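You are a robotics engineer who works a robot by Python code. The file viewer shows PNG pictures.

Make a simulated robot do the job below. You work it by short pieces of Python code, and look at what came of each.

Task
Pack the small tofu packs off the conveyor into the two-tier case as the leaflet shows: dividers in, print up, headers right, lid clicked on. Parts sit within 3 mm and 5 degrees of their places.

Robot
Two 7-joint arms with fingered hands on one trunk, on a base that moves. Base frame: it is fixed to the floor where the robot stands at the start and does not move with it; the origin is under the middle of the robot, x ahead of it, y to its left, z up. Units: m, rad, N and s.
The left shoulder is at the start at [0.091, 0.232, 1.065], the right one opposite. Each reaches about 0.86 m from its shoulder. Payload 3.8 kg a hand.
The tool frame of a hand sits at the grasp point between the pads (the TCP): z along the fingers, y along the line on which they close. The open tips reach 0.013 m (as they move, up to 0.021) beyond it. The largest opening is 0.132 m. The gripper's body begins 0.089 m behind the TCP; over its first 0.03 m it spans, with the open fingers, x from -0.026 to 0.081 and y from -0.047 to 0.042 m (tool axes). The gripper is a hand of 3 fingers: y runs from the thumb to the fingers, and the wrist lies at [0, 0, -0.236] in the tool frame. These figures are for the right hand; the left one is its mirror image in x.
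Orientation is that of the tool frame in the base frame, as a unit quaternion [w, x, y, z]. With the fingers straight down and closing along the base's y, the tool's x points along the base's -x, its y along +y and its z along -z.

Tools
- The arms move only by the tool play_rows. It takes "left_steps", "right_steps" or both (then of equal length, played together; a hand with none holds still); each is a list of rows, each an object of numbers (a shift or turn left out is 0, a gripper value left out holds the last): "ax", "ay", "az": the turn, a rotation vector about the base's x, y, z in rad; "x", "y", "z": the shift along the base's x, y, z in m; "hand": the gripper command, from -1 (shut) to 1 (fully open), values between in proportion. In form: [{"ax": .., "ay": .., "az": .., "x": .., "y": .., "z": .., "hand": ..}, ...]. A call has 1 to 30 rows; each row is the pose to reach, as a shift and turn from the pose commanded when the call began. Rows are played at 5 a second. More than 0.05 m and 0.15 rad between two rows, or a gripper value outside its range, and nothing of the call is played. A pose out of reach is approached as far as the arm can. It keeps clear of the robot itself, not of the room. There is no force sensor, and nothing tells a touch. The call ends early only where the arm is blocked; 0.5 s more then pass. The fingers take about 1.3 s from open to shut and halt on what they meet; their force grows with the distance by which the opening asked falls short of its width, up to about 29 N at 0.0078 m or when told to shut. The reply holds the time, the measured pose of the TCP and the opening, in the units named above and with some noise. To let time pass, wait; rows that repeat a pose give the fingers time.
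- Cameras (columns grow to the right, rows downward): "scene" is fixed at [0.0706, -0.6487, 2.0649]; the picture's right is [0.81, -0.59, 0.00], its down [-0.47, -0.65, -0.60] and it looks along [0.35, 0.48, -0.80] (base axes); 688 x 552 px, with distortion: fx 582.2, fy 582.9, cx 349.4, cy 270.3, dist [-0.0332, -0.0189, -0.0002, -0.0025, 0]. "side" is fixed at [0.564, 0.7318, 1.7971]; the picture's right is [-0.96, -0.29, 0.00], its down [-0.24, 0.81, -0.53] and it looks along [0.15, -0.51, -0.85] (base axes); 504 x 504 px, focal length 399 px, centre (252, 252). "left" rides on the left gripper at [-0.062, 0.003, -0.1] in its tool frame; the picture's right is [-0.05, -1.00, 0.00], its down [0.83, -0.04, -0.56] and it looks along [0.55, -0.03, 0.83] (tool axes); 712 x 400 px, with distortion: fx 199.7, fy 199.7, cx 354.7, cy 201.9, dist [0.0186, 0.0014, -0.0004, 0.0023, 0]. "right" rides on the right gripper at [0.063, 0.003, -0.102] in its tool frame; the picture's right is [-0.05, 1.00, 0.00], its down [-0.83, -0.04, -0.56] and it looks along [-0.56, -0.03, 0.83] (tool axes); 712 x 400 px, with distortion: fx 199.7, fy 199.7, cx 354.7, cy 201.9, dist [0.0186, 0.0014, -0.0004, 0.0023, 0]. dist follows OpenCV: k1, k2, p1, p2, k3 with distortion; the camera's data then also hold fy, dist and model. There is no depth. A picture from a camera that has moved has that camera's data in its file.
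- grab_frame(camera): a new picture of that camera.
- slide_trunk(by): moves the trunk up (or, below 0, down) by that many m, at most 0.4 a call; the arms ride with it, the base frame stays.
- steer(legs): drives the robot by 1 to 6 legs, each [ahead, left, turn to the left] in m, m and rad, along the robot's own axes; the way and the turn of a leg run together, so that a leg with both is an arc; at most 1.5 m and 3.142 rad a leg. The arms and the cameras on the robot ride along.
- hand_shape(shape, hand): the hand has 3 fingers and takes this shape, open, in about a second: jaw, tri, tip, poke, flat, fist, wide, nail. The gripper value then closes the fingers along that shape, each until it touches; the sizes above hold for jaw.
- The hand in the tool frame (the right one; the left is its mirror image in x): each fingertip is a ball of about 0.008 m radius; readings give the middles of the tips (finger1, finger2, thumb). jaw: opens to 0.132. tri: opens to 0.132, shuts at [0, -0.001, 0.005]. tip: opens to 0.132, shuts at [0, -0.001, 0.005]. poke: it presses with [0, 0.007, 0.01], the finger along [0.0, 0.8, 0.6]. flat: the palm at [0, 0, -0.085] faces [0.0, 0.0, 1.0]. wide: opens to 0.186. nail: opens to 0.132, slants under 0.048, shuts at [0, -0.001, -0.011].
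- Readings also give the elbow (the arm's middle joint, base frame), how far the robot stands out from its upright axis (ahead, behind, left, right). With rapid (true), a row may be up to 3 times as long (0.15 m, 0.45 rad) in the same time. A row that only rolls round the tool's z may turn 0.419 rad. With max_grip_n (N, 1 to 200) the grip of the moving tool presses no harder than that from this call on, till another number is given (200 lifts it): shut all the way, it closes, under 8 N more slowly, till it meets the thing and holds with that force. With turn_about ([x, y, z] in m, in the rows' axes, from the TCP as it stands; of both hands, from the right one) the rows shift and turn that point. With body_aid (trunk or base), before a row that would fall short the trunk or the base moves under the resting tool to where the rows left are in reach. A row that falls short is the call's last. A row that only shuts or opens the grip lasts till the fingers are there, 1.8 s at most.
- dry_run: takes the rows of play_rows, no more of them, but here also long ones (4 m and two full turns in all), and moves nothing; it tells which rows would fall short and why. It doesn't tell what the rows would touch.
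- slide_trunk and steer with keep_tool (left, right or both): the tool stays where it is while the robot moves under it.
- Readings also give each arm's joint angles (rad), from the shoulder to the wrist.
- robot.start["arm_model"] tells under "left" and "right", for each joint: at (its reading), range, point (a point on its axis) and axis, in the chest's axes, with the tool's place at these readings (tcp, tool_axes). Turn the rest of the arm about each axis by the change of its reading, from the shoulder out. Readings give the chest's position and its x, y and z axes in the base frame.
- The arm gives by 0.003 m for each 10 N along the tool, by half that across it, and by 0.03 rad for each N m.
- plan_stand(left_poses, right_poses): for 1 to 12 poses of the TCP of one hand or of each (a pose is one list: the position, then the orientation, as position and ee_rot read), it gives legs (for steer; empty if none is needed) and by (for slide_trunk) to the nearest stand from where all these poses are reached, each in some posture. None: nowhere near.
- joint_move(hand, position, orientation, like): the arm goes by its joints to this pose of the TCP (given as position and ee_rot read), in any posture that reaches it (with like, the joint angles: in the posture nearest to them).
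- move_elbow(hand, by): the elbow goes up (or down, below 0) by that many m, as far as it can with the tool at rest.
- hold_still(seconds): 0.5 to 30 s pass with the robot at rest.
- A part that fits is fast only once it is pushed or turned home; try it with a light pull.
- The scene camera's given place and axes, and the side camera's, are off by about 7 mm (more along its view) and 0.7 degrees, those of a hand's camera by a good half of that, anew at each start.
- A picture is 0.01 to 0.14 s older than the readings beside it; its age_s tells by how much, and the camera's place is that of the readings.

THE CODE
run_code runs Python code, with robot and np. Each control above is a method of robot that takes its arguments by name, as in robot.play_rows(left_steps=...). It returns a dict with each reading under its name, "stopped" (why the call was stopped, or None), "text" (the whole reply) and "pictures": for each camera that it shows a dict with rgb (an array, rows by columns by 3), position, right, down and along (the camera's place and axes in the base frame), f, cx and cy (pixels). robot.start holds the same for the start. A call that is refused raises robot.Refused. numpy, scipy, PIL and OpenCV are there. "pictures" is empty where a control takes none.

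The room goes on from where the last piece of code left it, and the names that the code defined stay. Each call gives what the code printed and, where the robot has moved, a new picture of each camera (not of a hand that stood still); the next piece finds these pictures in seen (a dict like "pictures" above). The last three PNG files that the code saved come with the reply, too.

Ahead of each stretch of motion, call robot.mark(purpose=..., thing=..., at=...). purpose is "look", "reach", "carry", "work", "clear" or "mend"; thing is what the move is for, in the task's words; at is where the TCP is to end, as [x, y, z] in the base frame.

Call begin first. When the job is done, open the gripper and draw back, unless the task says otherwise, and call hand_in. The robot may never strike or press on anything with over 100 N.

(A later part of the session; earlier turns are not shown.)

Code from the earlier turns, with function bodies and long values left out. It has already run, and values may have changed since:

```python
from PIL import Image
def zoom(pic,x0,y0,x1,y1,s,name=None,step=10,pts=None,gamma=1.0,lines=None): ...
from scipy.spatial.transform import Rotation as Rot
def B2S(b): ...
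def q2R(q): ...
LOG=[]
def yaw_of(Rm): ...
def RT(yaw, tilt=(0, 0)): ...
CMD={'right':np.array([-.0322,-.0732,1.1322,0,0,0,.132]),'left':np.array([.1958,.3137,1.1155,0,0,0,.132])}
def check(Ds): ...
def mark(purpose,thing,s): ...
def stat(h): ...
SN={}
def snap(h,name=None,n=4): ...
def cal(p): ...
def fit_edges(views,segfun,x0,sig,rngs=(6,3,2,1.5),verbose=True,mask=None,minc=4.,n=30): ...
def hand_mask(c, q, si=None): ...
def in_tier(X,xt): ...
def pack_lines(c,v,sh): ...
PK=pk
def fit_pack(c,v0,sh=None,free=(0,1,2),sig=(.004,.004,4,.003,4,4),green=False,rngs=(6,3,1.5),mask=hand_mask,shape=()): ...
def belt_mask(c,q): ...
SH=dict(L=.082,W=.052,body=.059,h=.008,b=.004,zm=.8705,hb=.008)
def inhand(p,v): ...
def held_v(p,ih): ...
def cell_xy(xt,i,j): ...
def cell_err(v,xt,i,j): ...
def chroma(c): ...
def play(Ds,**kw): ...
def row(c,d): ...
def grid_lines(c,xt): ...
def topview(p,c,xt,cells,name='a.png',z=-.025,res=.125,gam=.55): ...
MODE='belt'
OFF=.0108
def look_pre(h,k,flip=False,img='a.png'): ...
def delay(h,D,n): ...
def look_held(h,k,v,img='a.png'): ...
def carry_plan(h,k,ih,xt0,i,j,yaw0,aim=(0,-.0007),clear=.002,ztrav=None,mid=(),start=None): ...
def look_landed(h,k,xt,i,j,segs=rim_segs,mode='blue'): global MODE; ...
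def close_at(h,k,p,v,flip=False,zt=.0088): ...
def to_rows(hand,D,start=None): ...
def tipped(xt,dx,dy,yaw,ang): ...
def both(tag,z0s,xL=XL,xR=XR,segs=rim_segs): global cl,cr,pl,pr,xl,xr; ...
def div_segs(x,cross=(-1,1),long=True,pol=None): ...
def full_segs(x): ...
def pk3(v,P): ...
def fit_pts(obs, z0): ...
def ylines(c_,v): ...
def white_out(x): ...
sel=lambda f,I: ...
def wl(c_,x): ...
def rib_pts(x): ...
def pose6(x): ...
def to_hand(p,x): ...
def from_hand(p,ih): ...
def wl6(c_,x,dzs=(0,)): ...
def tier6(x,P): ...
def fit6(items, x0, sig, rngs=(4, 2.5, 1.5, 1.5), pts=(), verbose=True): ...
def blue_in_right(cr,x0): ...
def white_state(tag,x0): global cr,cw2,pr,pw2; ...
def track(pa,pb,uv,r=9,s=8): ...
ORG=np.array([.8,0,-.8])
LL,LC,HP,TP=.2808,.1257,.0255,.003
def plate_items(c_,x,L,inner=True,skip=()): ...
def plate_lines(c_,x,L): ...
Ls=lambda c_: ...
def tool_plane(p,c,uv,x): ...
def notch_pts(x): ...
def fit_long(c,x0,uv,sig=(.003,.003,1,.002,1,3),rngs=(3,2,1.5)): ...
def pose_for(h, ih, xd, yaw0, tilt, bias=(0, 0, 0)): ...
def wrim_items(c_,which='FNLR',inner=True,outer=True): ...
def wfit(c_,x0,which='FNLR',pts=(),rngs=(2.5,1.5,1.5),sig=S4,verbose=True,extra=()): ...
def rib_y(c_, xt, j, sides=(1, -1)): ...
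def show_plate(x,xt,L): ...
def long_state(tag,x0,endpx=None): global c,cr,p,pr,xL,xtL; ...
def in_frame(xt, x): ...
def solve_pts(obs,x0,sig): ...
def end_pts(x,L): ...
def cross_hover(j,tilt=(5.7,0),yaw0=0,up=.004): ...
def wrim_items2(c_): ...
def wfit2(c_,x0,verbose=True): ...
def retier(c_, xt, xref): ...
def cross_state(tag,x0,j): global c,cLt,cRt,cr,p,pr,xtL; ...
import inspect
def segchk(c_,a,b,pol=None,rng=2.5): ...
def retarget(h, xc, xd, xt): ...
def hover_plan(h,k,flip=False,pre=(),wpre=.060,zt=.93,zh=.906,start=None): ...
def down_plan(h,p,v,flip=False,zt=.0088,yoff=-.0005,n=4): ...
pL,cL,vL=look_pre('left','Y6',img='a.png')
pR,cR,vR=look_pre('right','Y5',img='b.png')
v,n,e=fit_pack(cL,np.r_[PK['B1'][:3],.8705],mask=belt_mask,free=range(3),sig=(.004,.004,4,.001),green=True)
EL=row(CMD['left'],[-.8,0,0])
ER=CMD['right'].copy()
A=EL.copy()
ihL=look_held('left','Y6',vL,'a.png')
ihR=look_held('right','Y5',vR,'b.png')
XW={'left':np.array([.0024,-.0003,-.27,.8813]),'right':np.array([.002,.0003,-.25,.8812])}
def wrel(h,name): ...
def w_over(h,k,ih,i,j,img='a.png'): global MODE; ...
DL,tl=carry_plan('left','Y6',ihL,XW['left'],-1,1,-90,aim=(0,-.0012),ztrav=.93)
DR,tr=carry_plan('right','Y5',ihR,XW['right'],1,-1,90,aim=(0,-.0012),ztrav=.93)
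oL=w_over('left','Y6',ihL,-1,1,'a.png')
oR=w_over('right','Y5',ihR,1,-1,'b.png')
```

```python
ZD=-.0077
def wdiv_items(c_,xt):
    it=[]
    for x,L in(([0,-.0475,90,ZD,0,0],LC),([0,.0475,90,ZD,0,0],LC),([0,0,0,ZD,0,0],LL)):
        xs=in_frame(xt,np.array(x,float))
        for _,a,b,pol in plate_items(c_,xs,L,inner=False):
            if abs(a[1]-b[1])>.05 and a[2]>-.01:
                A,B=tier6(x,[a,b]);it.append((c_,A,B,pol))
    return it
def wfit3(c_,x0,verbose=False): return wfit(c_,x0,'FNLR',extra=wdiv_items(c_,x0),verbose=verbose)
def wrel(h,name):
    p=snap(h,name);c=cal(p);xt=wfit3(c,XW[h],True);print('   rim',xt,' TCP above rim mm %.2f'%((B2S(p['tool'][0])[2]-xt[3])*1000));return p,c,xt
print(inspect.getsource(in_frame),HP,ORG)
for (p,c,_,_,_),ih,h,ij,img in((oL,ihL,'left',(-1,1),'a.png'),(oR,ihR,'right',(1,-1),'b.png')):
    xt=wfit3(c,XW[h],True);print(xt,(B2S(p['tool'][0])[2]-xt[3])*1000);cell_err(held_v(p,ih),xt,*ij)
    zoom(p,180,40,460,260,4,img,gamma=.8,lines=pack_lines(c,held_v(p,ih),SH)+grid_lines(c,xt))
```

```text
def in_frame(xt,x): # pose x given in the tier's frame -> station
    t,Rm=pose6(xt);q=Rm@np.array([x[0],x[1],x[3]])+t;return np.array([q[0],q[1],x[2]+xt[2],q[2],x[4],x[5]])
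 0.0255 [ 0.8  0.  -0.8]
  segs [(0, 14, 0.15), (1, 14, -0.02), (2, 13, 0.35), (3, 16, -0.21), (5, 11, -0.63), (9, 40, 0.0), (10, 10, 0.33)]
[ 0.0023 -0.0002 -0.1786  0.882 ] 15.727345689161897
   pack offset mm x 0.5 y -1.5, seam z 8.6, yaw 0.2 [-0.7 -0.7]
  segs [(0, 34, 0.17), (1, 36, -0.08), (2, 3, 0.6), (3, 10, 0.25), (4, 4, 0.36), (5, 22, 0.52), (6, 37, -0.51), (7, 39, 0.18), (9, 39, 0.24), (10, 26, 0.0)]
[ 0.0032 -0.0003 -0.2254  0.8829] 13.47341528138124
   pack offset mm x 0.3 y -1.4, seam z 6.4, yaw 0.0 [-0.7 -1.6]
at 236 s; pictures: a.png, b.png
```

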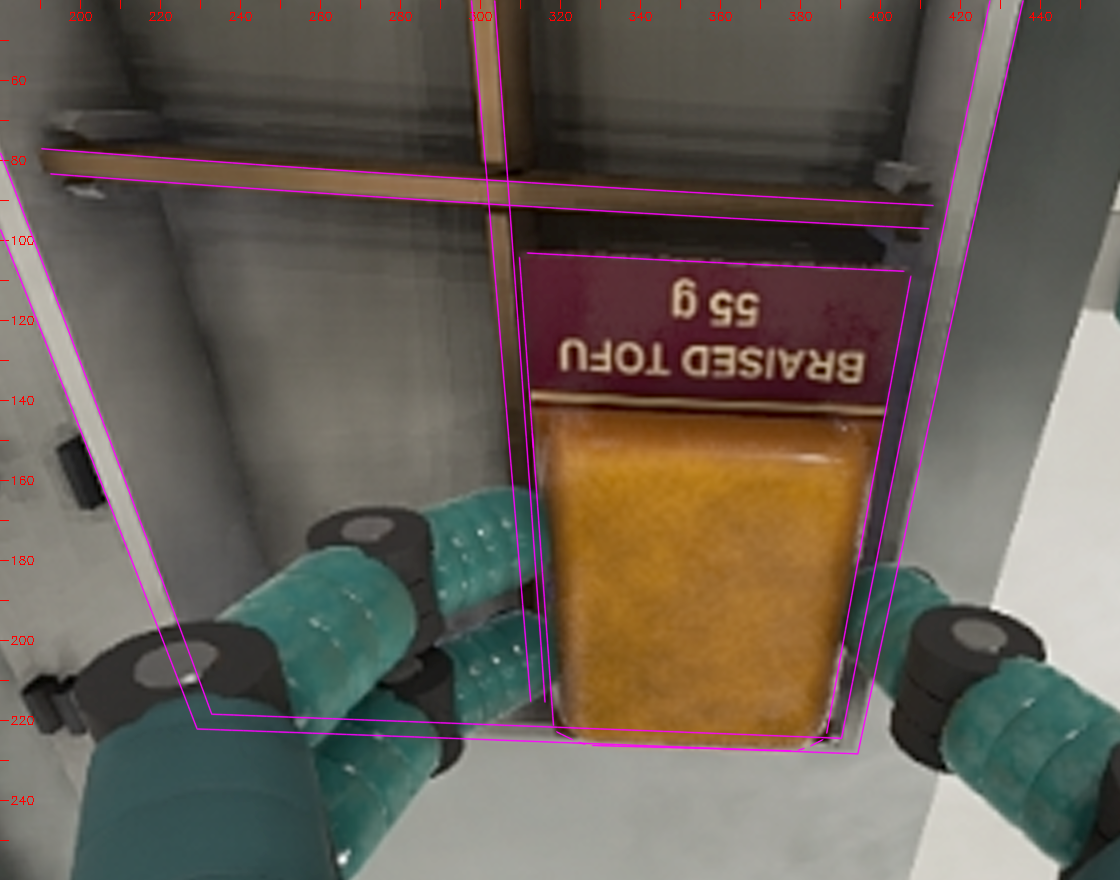

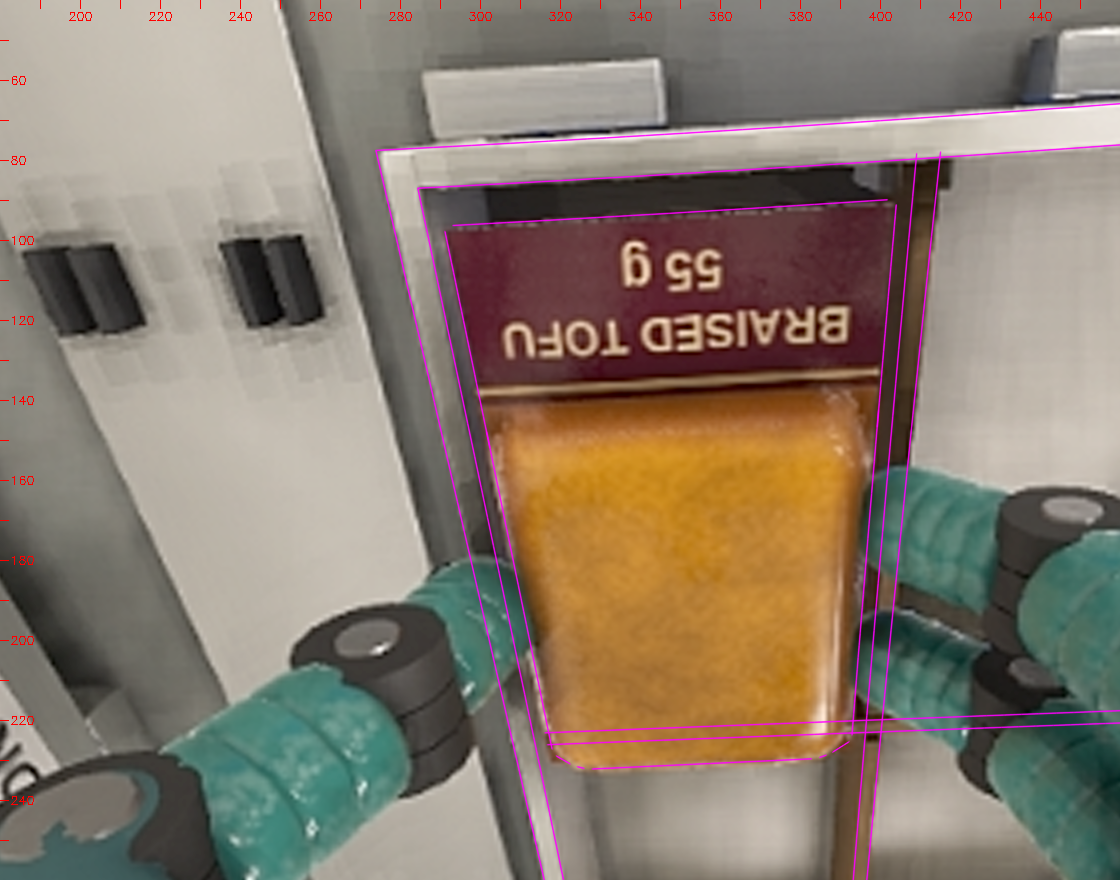

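```python
def ease_rows(h,d=(0,0,0),dyaw=0,ws=(.036,.0393,.0426,.0459,.0492,.0525,.0558)):
    c0=CMD[h].copy();c0[:3]+=np.array(d)*1e-3;c0[3]+=dyaw;D=np.repeat(c0[None],len(ws),0);D[:,6]=ws;D[:,2]-=np.arange(len(ws))*.00008;return D
def w_landed(h,k,i,j,img='a.png',top=None):
    global MODE
    p,c,xt=wrel(h,k+'_in');xy=cell_xy(xt,i,j);MODE='white'
    v,n,e=fit_pack(c,[xy[0],xy[1],xt[2],xt[3]-.0248],free=range(3),sig=(.004,.004,4,.0003),green=k[0]=='B',rngs=(5,3,1.5));MODE='belt'
    print('   n',n,'res %.2f'%e);cell_err(v,xt,i,j)
    topview(p,c,xt,[(i,j)],'t.png');a=zoom(p,250,50,480,246,4,gamma=.7,lines=pack_lines(c,v,SH));t=np.array(Image.open('t.png'));import os;os.remove('t.png')
    Image.fromarray(np.hstack([a,t])).save(img);return p,c,xt,v
play({'left':ease_rows('left',(-.3,.2,-.7)),'right':ease_rows('right',(-.2,.1,.4))});stat('left');stat('right')
iL=w_landed('left','Y6',-1,1,'a.png');iR=w_landed('right','Y5',1,-1,'b.png')
```

```text
t 237.7 left cmd [ -0.0297   0.1051   0.8951 -90.3526   0.       0.       0.0558] err mm [-1.1 -1.1  0.7] deg [ 0.17 -0.15  0.27] w 0.055 
  tips [[-0.0114, 0.0352, 0.0055], [0.0111, 0.0355, 0.0053], [-0.0001, -0.0353, 0.005]] q [2.072, 1.075, -1.101, 2.503, -1.264, 1.595, -1.227] chest z 1.0497
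t 237.7 right cmd [ 0.0328 -0.0867  0.8958 89.8305  0.      0.      0.0558] err mm [ 1.2 -1.1 -0.1] deg [-0.01  0.16  0.09] w 0.0545 
  tips [[0.0117, 0.0347, 0.0052], [-0.0122, 0.035, 0.0044], [0.0001, -0.0357, 0.0045]] q [1.984, 1.016, -1.059, 2.276, 1.796, -1.696, -1.41] chest z 1.0497
snap Y6_in read [-1.1 -1.1  0.7] [ 0.17 -0.15  0.27] cam [-0.2  0.5  0.6] [ 0.17 -0.09  0.32]
  segs [(0, 13, -0.01), (1, 14, -0.13), (2, 15, -0.1), (3, 14, -0.47), (4, 6, 0.53), (5, 22, 0.53), (9, 40, 0.07), (10, 11, 0.17)]
   rim [ 0.0028  0.     -0.2695  0.882 ]  TCP above rim mm 13.73
   n 61 res 0.17
   pack offset mm x -3.0 y 2.5, seam z -24.8, yaw -0.0 []
snap Y5_in read [ 1.2 -1.1 -0.1] [-0.01  0.16  0.09] cam [ 2.9 -0.7  1. ] [0.04 0.12 0.13]
  segs [(0, 35, 0.18), (1, 37, 0.01), (3, 12, 0.56), (4, 4, 0.58), (5, 18, 0.69), (6, 36, -0.56), (7, 39, 0.05), (8, 22, 0.21), (9, 40, 0.14), (10, 27, 0.2)]
   rim [ 0.0028 -0.0007 -0.2394  0.8828]  TCP above rim mm 13.46
   n 52 res 0.14
   pack offset mm x 2.9 y 1.2, seam z -24.8, yaw -0.2 []
at 238 s; pictures: scene, right, left, side, a.png, b.png
```

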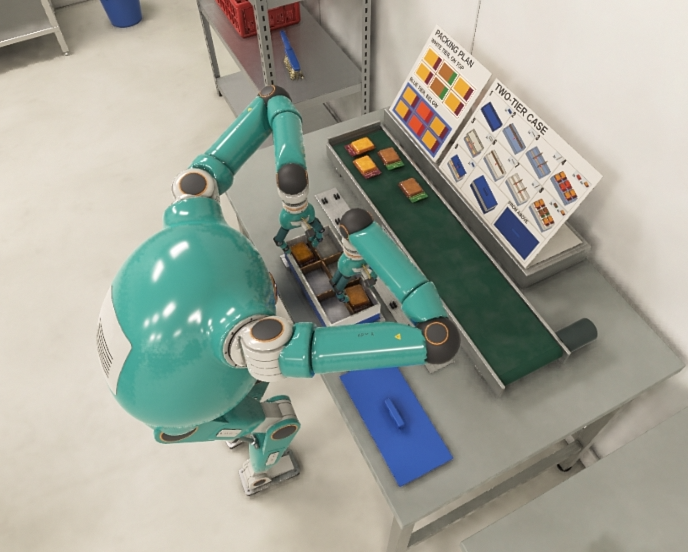

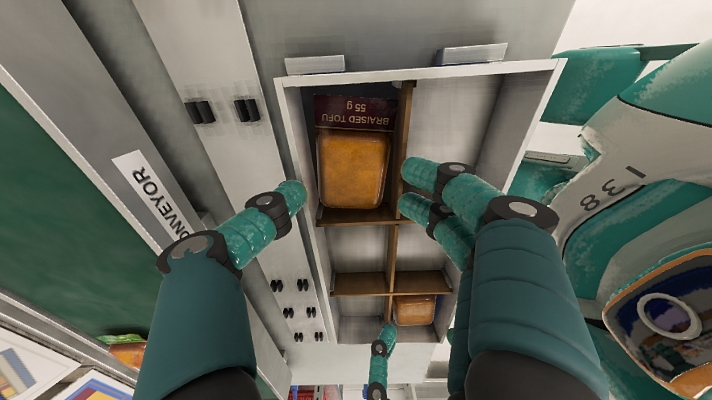

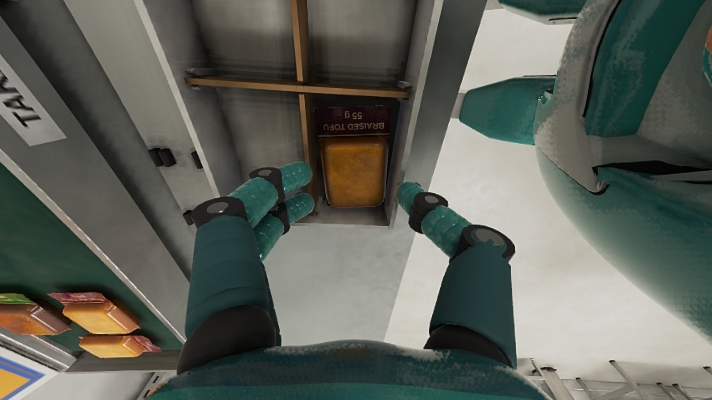

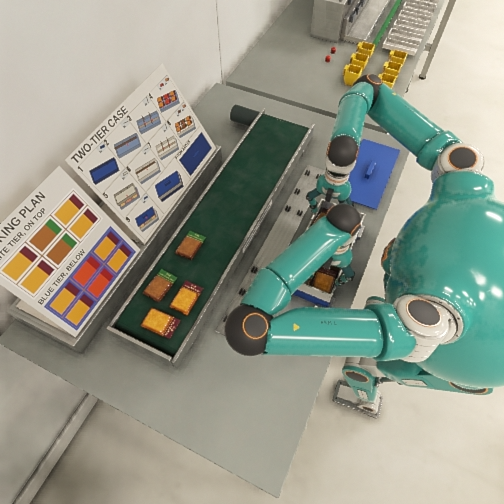

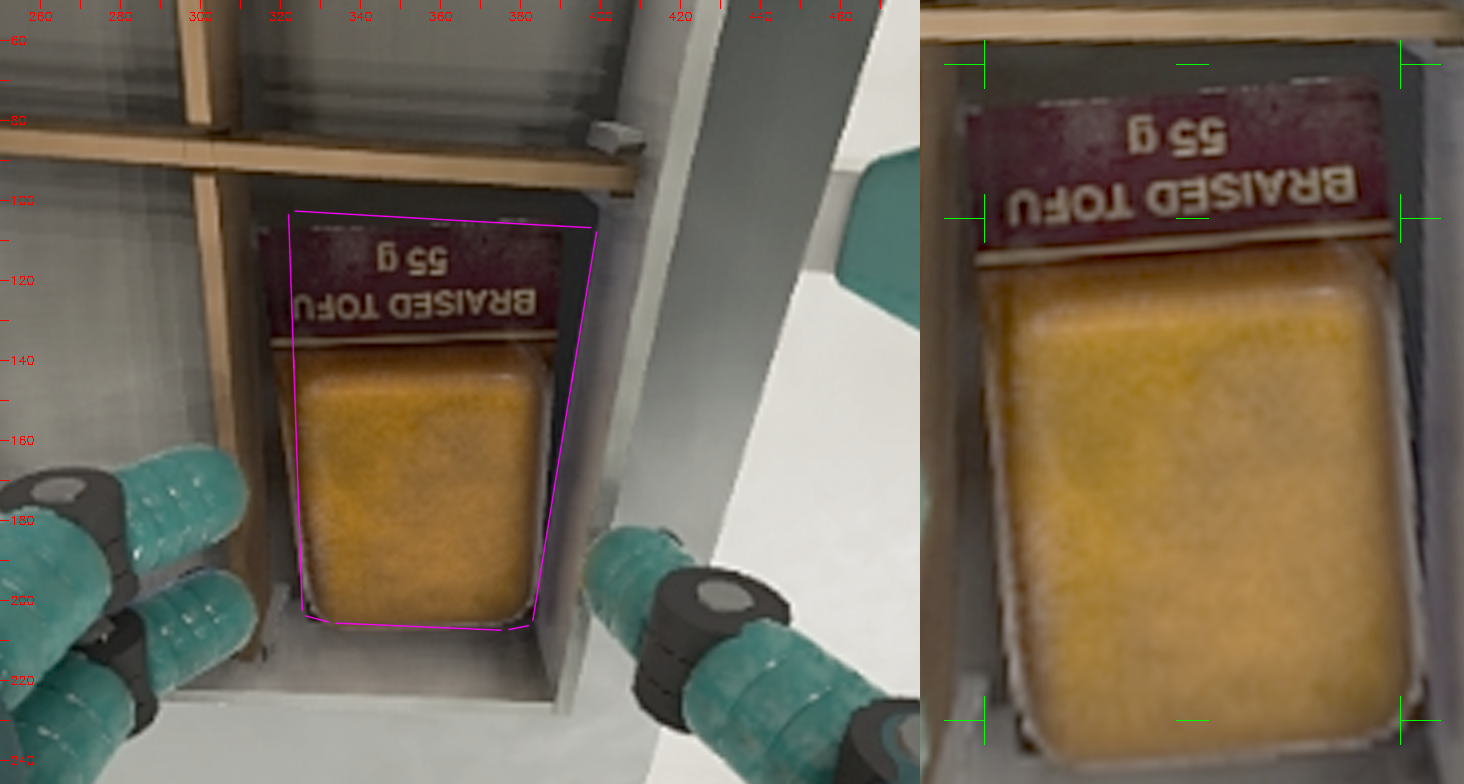

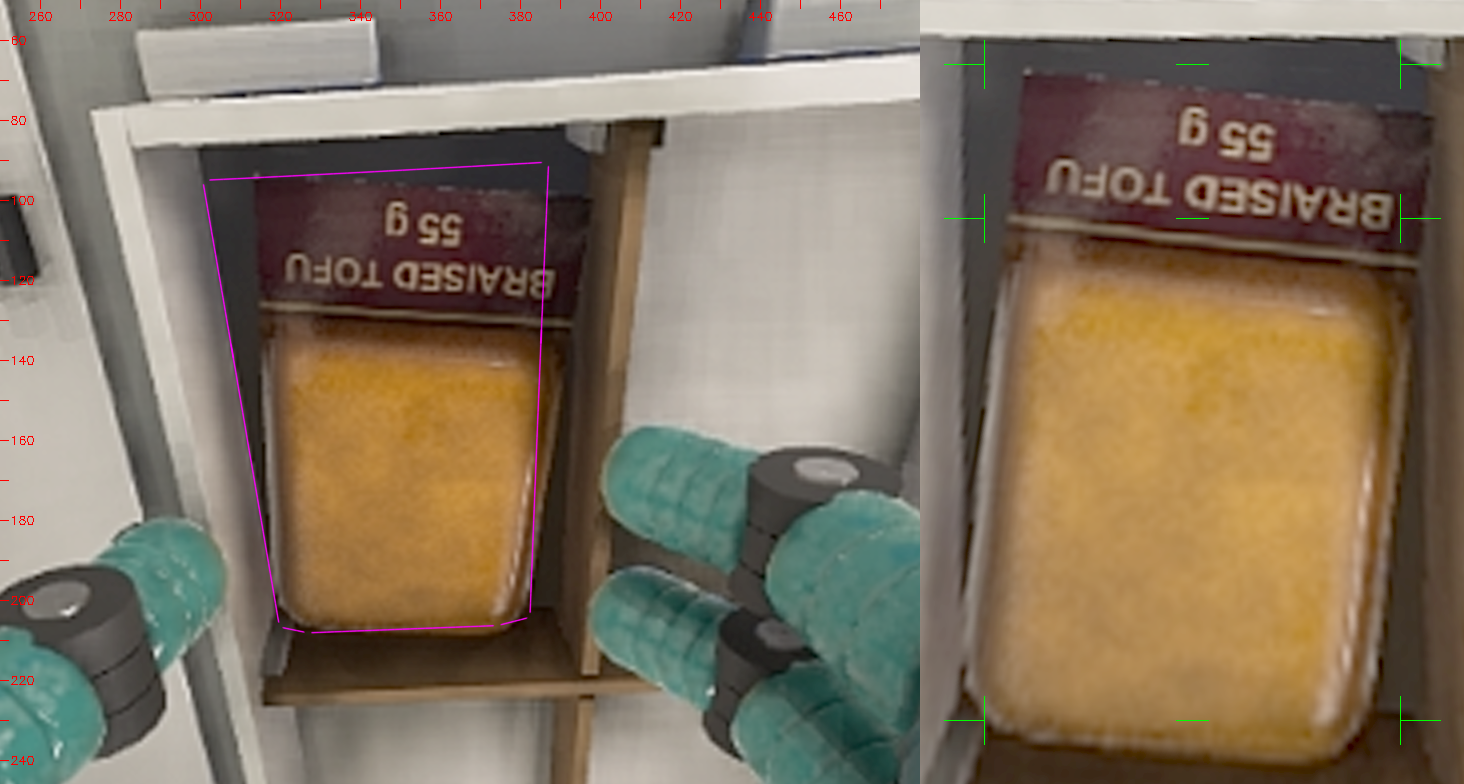

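```python
for k in('Y2','R2','Y3','Y4','R1','Y6','Y5'):
    p=SN[k+'_held'];h=p['hand'];c=cal(p);p0=SN[k+'_pre'];c0_=cal(p0)
    v0,n,e=fit_pack(c0_,np.r_[PK[k][:3],.8708],mask=belt_mask,free=range(4),sig=(.004,.004,4,.001))
    v,n,e=fit_pack(c,np.r_[v0[:4],0,0],mask=belt_mask,free=range(6),sig=(.003,.003,3,.002,3,3));ih=inhand(p,v)
    v4,n4,e4=fit_pack(c,np.r_[v0[:4]],mask=belt_mask,free=range(4),sig=(.003,.003,3,.002));ih4=inhand(p,v4)
    ws=[SN[k+s]['read'][h+'_gripper_width'] for s in('_held','_over','_in')]
    print(k,h,'cmd z',p['cmd'][2].round(4),'tool z',B2S(p['tool'][0])[2].round(4),'ih6',(ih[0]*1000).round(1),Rot.from_matrix(ih[1]).as_euler('xyz',degrees=True).round(1),'ih4',(ih4[0]*1000).round(1),'w',ws,'t',SN[k+'_over']['read']['t'],SN[k+'_in']['read']['t'])
    print('    tips',SN[k+'_held']['read'][h+'_fingertips'],SN[k+'_over']['read'][h+'_fingertips'])
ims=[]
for k in('R2','Y6','Y2','R1','Y5'):
    ims.append(np.vstack([zoom(SN[k+s],280,80,430,250,2.6,gamma=.8,step=0) for s in('_held','_over')]))
Image.fromarray(np.hstack(ims)).save('a.png')
```

```text
Y2 right cmd z 0.879 tool z 0.8793 ih6 [5.3 0.5 7.6] [178.8   0.6 -90.3] ih4 [5.3 0.4 7.9] w [0.0464, 0.0461, 0.0673] t 83.4 84.8
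    tips [[0.0123, 0.0309, 0.005], [-0.0127, 0.032, 0.0046], [-0.0006, -0.0322, 0.004]] [[0.0123, 0.0309, 0.005], [-0.0125, 0.0311, 0.005], [-0.0006, -0.0322, 0.004]]
R2 left cmd z 0.8787 tool z 0.8787 ih6 [-9.7  0.3  7.5] [178.4   0.2  89.8] ih4 [-9.4  0.4  8.4] w [0.0462, 0.0458, 0.0545] t 125.0 126.9
    tips [[-0.0121, 0.0315, 0.0049], [0.0129, 0.0309, 0.0052], [-0.0002, -0.0315, 0.0036]] [[-0.0121, 0.0315, 0.0049], [0.0129, 0.0309, 0.0052], [-0.0002, -0.0315, 0.0036]]
Y3 right cmd z 0.8797 tool z 0.8799 ih6 [-10.5   0.   10.2] [179.    0.5  89.7] ih4 [-9.9  0.5  8.8] w [0.0468, 0.0457, 0.0553] t 133.1 135.0
    tips [[0.0121, 0.0309, 0.0051], [-0.0121, 0.0311, 0.0049], [0.0003, -0.0315, 0.0046]] [[0.0121, 0.0309, 0.0051], [-0.0121, 0.0311, 0.0049], [0.0003, -0.0315, 0.0046]]
Y4 right cmd z 0.8797 tool z 0.8799 ih6 [10.   0.8  8.5] [178.1   0.4 -89.9] ih4 [9.9 0.4 9.5] w [0.046, 0.0456, 0.0544] t 145.7 147.6
    tips [[0.0117, 0.0312, 0.0044], [-0.0122, 0.0309, 0.0052], [0.0003, -0.0322, 0.0039]] [[0.0117, 0.0312, 0.0044], [-0.0122, 0.0309, 0.0052], [0.0003, -0.0322, 0.0039]]
R1 right cmd z 0.878 tool z 0.8795 ih6 [11.4  0.3  6.4] [178.5   0.7 -91.7] ih4 [11.3  0.4  7.2] w [0.0467, 0.0459, 0.0552] t 156.2 158.1
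    tips [[0.0119, 0.0312, 0.005], [-0.0123, 0.0309, 0.0046], [0.0002, -0.0326, 0.0043]] [[0.0119, 0.0312, 0.005], [-0.0123, 0.0309, 0.0046], [0.0002, -0.0326, 0.0043]]
Y6 left cmd z 0.8788 tool z 0.8783 ih6 [-11.2  -0.2   7.1] [179.1   0.6  89.9] ih4 [-11.2  -0.2   7.4] w [0.0461, 0.046, 0.055] t 235.8 237.7
    tips [[-0.0113, 0.0308, 0.0051], [0.0117, 0.0314, 0.0048], [-0.0003, -0.0313, 0.0041]] [[-0.0113, 0.0308, 0.0051], [0.0117, 0.0295, 0.0046], [-0.0003, -0.0313, 0.0041]]
Y5 right cmd z 0.8785 tool z 0.8793 ih6 [9.5 0.5 7.1] [178.4   0.8 -89.9] ih4 [9.3 0.1 8.1] w [0.0461, 0.0461, 0.0545] t 235.8 237.7
    tips [[0.0126, 0.0304, 0.0051], [-0.0123, 0.032, 0.0055], [0.0005, -0.0321, 0.004]] [[0.0126, 0.0304, 0.0051], [-0.0123, 0.032, 0.0055], [0.0005, -0.0321, 0.004]]
at 238 s; pictures: a.png
```

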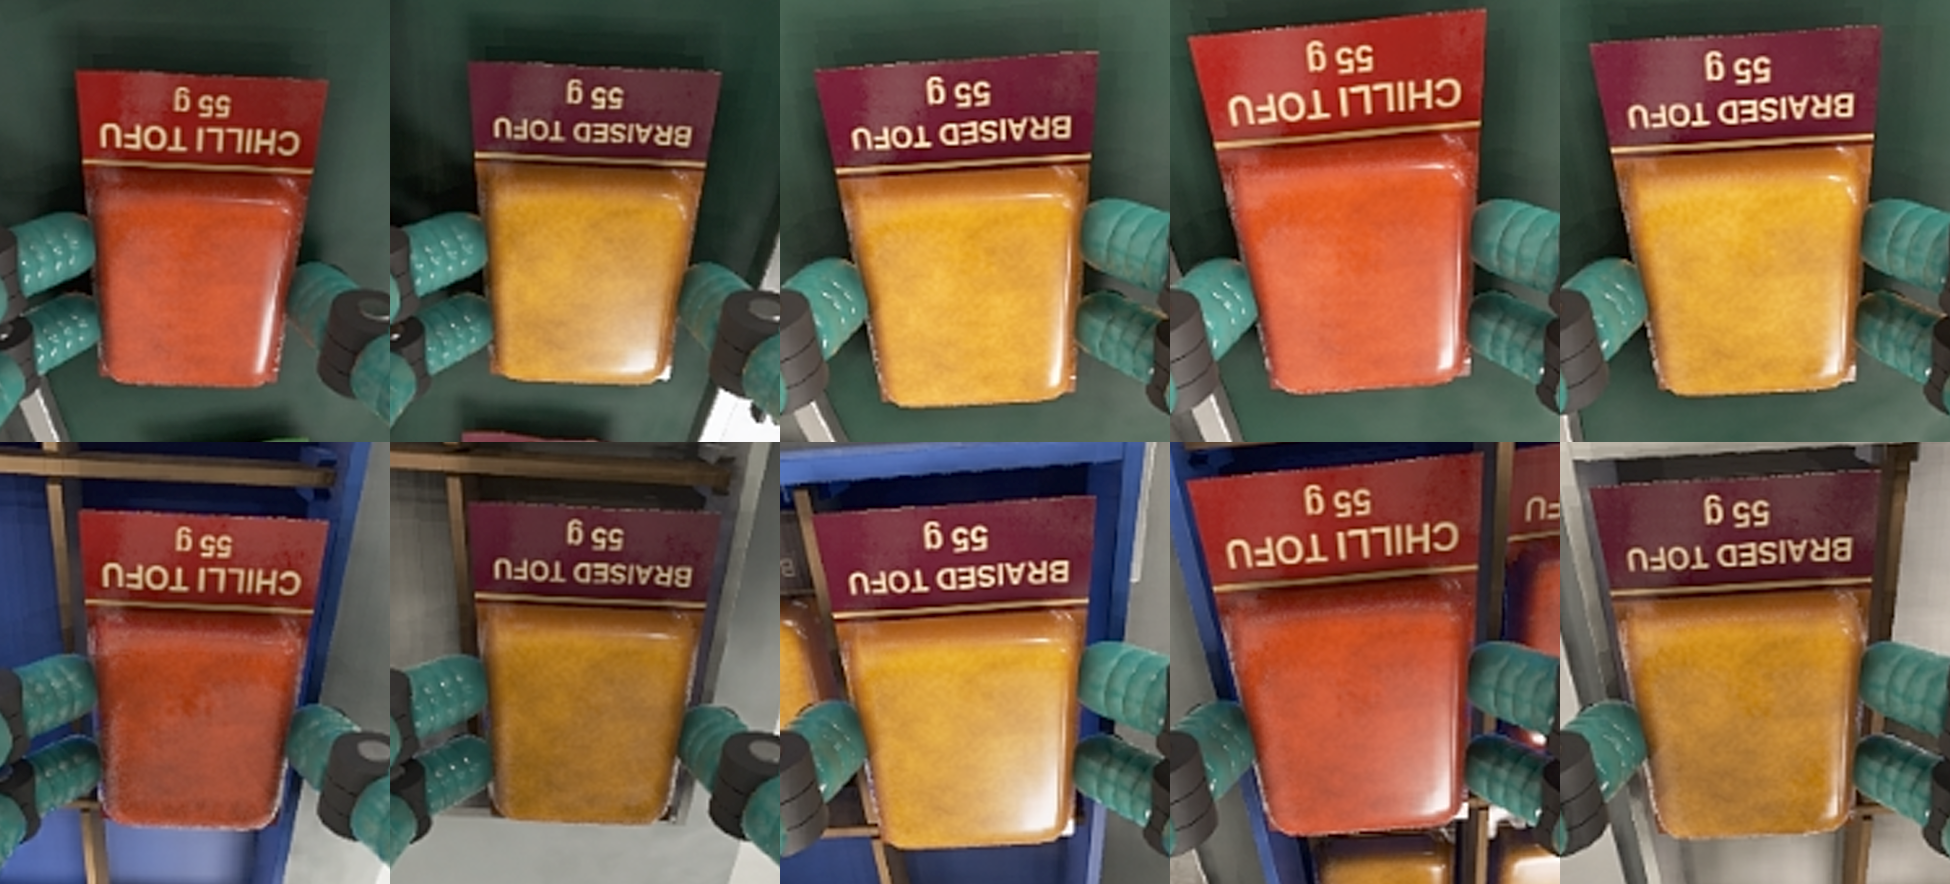

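```python
import os
ims=[]
print([k for k in SN if 'Y1' in k or 'land' in k or k.endswith('_in')])
for k,ij in(('Y2',(-1,-1)),('R2',(-1,0)),('Y3',(-1,1)),('Y4',(1,1)),('R1',(1,0))):
    p=SN[k+'_in'];c=cal(p);xt=fit_edges([c],full_segs,[.003,0,-.2,.8434],[.003,.003,.5,.003],mask=hand_mask,verbose=False);print(k,xt)
    topview(p,c,xt,[ij],'t.png',res=.18);ims.append(np.array(Image.open('t.png')))
os.remove('t.png');Image.fromarray(np.hstack(ims)).save('a.png')
```

```text
['Y2_in', 'R2_in', 'Y3_in', 'Y4_in', 'R1_in', 'Y6_in', 'Y5_in']
Y2 [ 0.002   0.0013 -0.2983  0.8443]
R2 [ 0.0011  0.0004 -0.2472  0.8433]
Y3 [ 0.0037  0.0006 -0.165   0.8438]
Y4 [ 0.002   0.0015 -0.2511  0.8432]
R1 [ 0.0026  0.0019 -0.1742  0.8435]
at 238 s; pictures: a.png
```

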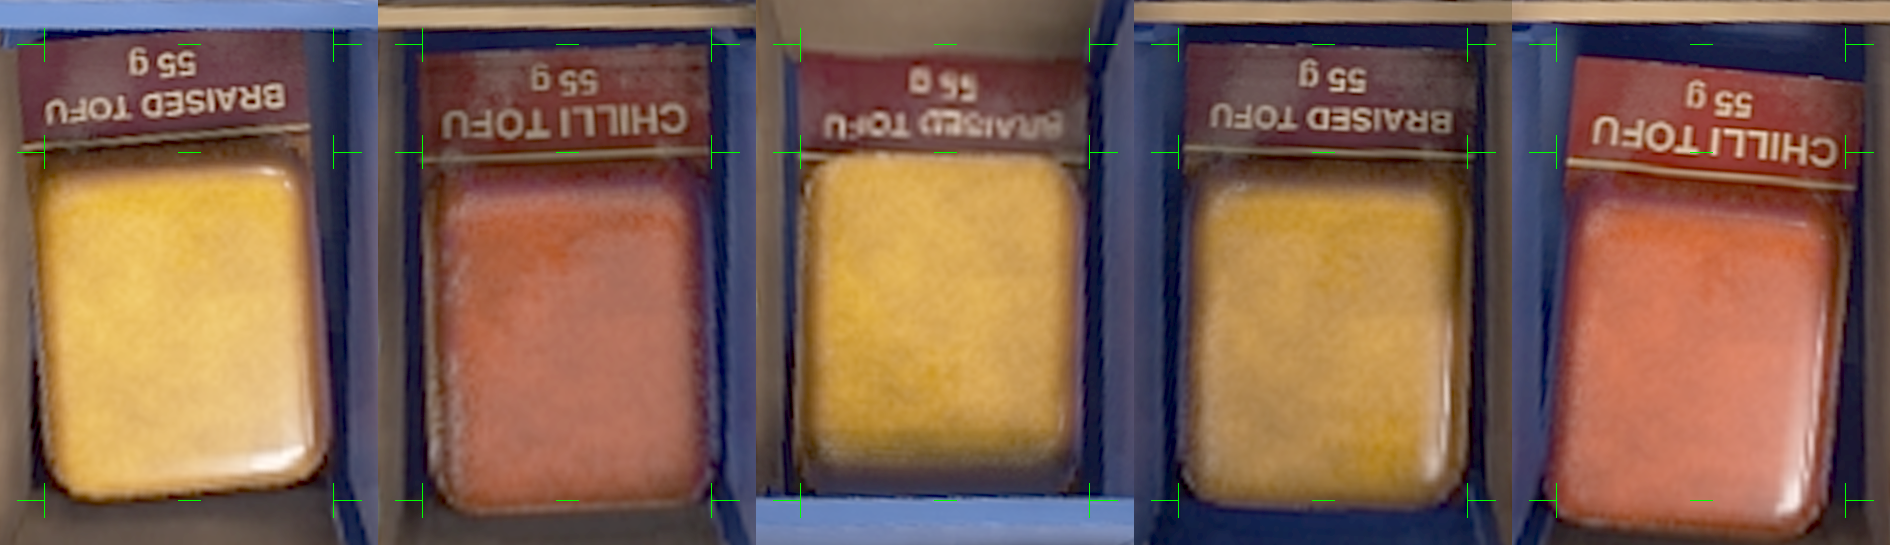

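```python
prev=None
for L in LOG:
    if 'cmd' in L and (60<L['t']<122 or 156<L['t']<176):
        s=''
        for h in('right','left'):
            if prev is None or not np.allclose(prev[h],L['cmd'][h]):
                c_=L['cmd'][h];tips=np.array(L[h+'_fingertips']);Pt=B2S(tips@q2R(L[h+'_ee_rot']).T+L[h+'_position'])
                s+=' | %s %s thumb %s f %s dz %.1f'%(h[0],np.round(c_,4).tolist(),in_tier(Pt[2:],[.002,.0008,-.22,.8436])[0].round(1).tolist(),in_tier(Pt[:2].mean(0)[None],[.002,.0008,-.22,.8436])[0].round(1).tolist(),(B2S(L[h+'_position'])[2]-c_[2])*1000)
        print(L['t'],s)
    if 'cmd' in L: prev=L['cmd']
print([ (k,SN[k]['read']['t']) for k in SN if 60<SN[k]['read']['t']<176])
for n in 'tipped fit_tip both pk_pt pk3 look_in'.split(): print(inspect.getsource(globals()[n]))
```

```text
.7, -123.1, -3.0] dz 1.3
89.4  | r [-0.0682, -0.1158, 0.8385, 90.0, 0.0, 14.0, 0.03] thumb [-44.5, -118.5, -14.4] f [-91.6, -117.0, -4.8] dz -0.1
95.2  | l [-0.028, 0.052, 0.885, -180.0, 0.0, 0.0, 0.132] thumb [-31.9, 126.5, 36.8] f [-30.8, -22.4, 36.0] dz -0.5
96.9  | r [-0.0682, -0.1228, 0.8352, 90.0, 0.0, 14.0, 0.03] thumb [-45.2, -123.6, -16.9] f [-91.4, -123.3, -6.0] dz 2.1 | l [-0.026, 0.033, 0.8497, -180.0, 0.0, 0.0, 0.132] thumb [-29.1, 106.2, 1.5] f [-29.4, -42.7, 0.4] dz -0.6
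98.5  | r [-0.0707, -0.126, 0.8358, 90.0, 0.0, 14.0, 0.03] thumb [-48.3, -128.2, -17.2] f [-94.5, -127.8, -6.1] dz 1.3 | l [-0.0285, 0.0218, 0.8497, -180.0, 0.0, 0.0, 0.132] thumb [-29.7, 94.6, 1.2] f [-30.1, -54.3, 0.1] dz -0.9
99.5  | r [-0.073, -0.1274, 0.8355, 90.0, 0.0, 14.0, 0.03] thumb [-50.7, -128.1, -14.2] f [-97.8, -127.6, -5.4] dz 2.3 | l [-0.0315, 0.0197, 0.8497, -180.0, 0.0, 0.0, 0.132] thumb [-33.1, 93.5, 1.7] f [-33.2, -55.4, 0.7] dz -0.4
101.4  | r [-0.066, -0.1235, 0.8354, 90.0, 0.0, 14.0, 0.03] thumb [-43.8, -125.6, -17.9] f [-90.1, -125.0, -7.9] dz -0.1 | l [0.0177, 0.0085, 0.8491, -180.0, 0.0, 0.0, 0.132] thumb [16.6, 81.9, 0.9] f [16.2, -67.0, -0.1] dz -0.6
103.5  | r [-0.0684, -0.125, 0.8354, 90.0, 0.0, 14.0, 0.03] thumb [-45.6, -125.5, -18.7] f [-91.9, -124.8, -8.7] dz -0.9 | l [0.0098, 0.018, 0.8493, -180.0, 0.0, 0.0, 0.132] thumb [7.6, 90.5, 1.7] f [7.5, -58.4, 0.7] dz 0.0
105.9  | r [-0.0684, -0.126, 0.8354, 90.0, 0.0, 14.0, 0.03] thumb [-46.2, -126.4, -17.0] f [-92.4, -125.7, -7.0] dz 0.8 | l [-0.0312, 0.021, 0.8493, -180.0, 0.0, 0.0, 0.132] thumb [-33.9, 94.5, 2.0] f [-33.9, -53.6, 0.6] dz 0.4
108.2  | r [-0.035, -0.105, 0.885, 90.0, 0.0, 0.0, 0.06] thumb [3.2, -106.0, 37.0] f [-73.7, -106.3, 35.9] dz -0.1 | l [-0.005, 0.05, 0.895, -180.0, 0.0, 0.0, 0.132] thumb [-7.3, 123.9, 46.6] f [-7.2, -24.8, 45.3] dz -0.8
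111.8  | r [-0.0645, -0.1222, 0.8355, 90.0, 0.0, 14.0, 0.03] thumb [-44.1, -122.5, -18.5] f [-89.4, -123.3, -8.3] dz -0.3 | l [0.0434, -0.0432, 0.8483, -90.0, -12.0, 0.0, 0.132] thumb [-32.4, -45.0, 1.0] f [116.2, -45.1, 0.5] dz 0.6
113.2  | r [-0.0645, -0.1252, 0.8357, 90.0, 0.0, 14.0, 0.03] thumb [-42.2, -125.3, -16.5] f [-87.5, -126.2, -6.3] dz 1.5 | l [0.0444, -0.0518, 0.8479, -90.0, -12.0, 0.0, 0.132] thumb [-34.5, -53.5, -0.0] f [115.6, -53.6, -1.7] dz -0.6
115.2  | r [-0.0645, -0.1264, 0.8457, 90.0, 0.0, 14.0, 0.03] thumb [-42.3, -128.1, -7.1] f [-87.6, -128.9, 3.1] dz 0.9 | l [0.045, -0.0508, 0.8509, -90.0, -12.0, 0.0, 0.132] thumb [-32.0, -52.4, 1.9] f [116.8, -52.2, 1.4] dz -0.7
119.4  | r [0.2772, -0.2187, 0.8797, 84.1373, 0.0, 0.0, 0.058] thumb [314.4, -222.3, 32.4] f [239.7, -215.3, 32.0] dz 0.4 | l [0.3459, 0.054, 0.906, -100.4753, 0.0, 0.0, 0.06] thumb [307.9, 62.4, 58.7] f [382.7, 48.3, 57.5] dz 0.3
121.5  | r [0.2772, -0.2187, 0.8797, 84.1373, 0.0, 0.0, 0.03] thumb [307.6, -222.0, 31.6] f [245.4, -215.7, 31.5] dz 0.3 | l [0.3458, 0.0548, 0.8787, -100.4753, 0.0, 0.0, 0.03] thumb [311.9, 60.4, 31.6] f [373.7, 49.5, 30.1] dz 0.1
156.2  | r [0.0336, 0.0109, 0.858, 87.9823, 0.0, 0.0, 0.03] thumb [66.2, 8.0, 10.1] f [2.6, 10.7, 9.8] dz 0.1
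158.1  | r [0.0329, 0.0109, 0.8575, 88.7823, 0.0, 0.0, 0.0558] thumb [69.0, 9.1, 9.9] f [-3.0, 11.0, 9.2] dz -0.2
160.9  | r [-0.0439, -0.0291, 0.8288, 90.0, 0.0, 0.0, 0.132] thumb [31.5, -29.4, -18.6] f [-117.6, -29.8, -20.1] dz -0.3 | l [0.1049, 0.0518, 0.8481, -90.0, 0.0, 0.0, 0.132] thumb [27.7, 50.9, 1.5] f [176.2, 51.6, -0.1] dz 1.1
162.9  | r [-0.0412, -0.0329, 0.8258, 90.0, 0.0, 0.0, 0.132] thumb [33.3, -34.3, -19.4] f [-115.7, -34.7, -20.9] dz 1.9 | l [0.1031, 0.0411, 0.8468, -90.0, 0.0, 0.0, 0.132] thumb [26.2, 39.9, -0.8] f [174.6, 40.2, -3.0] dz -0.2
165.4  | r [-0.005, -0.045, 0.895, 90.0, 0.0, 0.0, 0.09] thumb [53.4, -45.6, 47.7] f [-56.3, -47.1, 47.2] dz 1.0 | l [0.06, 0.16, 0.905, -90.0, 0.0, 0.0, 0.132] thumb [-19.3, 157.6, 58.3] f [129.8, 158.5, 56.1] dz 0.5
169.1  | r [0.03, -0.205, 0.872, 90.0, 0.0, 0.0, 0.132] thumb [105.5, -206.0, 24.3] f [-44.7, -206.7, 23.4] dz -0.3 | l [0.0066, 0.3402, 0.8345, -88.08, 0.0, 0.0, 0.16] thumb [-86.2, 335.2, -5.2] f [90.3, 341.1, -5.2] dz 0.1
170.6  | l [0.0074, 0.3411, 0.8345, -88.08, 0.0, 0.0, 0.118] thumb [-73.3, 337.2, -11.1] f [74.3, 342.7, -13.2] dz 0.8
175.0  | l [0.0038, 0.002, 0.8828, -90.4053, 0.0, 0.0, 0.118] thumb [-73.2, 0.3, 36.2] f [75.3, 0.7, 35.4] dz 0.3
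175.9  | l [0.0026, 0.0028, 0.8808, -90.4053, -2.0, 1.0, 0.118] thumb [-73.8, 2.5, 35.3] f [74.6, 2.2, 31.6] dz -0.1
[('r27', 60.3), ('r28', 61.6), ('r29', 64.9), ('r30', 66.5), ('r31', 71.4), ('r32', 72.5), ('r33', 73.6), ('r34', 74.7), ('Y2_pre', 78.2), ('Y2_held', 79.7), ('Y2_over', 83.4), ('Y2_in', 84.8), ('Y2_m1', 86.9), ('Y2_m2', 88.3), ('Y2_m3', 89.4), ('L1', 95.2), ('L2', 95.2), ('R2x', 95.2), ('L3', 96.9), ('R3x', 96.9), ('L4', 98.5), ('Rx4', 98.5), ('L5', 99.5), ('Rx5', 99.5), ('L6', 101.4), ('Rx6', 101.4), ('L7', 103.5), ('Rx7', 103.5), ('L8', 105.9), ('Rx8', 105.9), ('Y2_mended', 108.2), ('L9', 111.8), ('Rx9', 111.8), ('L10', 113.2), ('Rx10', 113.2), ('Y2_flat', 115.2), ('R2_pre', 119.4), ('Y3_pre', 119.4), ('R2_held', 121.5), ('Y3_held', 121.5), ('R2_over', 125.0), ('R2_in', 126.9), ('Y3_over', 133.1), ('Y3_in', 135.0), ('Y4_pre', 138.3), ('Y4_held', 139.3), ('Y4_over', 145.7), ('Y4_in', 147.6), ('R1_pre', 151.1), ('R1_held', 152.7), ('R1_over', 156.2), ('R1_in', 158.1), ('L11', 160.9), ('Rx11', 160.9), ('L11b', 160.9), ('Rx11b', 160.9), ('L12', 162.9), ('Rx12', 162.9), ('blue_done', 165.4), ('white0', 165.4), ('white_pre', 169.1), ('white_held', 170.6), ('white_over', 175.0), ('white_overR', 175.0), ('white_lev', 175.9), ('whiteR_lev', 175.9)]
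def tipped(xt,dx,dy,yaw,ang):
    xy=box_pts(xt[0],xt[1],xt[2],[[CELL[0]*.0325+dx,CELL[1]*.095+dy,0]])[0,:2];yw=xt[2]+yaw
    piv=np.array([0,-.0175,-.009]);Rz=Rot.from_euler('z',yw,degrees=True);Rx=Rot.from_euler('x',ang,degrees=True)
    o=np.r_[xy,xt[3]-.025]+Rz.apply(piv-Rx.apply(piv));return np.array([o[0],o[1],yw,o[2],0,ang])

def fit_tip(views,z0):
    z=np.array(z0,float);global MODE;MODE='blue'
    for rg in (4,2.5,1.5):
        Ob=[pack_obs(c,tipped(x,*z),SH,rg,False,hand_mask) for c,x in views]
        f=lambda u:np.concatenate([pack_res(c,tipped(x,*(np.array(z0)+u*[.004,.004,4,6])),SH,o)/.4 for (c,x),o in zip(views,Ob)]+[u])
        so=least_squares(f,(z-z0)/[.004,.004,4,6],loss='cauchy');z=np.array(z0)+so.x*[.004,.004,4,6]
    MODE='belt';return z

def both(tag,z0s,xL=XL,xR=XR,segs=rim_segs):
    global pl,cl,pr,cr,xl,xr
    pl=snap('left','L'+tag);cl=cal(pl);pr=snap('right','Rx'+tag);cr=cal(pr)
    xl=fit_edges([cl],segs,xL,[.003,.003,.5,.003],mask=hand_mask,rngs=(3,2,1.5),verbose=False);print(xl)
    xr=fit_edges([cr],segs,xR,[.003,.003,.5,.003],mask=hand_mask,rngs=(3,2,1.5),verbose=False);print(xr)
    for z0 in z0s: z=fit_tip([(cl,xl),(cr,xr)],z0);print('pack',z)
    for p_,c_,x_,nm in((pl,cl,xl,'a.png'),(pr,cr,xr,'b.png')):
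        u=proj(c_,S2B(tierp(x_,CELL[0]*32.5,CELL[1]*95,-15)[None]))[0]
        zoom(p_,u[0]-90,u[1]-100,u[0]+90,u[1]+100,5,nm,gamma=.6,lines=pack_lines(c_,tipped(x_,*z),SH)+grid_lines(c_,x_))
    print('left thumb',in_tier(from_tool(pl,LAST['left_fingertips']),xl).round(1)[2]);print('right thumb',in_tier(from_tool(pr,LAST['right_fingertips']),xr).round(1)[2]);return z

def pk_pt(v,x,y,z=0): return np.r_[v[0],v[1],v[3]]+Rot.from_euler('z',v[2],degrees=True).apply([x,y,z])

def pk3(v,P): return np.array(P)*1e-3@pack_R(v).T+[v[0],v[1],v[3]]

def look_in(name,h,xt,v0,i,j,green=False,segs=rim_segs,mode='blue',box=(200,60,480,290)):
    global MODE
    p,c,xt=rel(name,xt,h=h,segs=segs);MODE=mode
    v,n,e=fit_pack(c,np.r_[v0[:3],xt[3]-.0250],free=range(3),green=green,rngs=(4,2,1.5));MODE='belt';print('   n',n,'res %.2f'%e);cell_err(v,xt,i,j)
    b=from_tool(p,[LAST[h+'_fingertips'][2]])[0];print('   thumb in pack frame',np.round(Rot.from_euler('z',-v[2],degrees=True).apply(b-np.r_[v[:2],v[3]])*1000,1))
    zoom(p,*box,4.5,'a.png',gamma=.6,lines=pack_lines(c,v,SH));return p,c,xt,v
at 238 s; pictures: none, as the robot has not moved
```

```python
prev=None
for L in LOG:
    if 'cmd' in L and (58<L['t']<90):
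        h='right';c_=L['cmd'][h];tips=np.array(L[h+'_fingertips']);Pt=B2S(tips@q2R(L[h+'_ee_rot']).T+L[h+'_position'])
        print(L['t'],np.round(c_,4).tolist(),'thumb',in_tier(Pt[2:],[.002,.0008,-.22,.8436])[0].round(1).tolist(),'dz %.1f'%((B2S(L[h+'_position'])[2]-c_[2])*1000))
ims=[zoom(SN[k],250,60,450,260,3,gamma=.6,step=0) for k in('Y2_in','Y2_m1','Y2_m2','Y2_m3','Rx11','Rx12')]
Image.fromarray(np.vstack([np.hstack(ims[:3]),np.hstack(ims[3:])])).save('a.png')
ims=[zoom(SN[k],230,60,480,260,2.4,gamma=.6,step=0) for k in('r29','r30','r31','r32','r33','r34')]
Image.fromarray(np.vstack([np.hstack(ims[:3]),np.hstack(ims[3:])])).save('b.png')
```

```text
59.1 [0.2674, -0.3042, 0.902, 93.4, 0.0, 0.0, 0.062] thumb [305.8, -300.6, 53.7] dz -1.2
60.3 [0.2669, -0.3049, 0.8775, 92.6, 0.0, 0.0, 0.06] thumb [306.1, -302.1, 28.8] dz -1.7
61.6 [0.2669, -0.3049, 0.8775, 92.6, 0.0, 0.0, 0.03] thumb [299.4, -302.8, 27.4] dz -1.9
64.9 [0.0337, -0.0844, 0.8577, 89.7421, 0.0, 0.0, 0.03] thumb [64.2, -84.3, 9.0] dz -0.6
66.5 [0.0337, -0.0842, 0.8563, 89.7421, 0.0, 0.0, 0.06] thumb [72.0, -84.9, 7.9] dz -0.2
70.4 [0.0337, -0.0842, 0.8563, 89.7421, 0.0, 0.0, 0.003] thumb [43.4, -85.1, 8.6] dz -0.2
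71.4 [0.0317, -0.0832, 0.8378, 89.7421, 0.0, 0.0, 0.003] thumb [41.2, -82.6, -7.9] dz 1.8
72.5 [0.0317, -0.0862, 0.8378, 89.7421, 0.0, 0.0, 0.003] thumb [39.6, -84.3, -8.7] dz 1.7
73.6 [0.0317, -0.0892, 0.8378, 89.7421, 0.0, 0.0, 0.003] thumb [41.8, -88.4, -7.8] dz 1.9
74.7 [0.0317, -0.0932, 0.8343, 89.7421, 0.0, 0.0, 0.003] thumb [41.7, -90.9, -8.0] dz 5.2
78.2 [0.3429, -0.3455, 0.882, 80.7902, 0.0, 0.0, 0.06] thumb [383.4, -350.5, 34.8] dz 0.3
79.7 [0.3417, -0.3453, 0.879, 80.7902, 0.0, 0.0, 0.03] thumb [375.0, -349.1, 31.1] dz -0.3
83.4 [-0.0312, -0.0893, 0.8563, 89.424, 0.0, 0.0, 0.03] thumb [1.7, -89.3, 8.7] dz 0.0
84.8 [-0.0312, -0.0893, 0.8563, 89.424, 0.0, 0.0, 0.068] thumb [12.6, -90.1, 8.7] dz 0.4
86.9 [-0.0662, -0.128, 0.8363, 90.0, 0.0, 14.0, 0.03] thumb [-46.1, -128.9, -14.0] dz 1.3
88.3 [-0.0662, -0.123, 0.8389, 90.0, 0.0, 14.0, 0.03] thumb [-43.6, -124.5, -12.5] dz 1.3
89.4 [-0.0682, -0.1158, 0.8385, 90.0, 0.0, 14.0, 0.03] thumb [-44.5, -118.5, -14.4] dz -0.1
at 238 s; pictures: a.png, b.png
```

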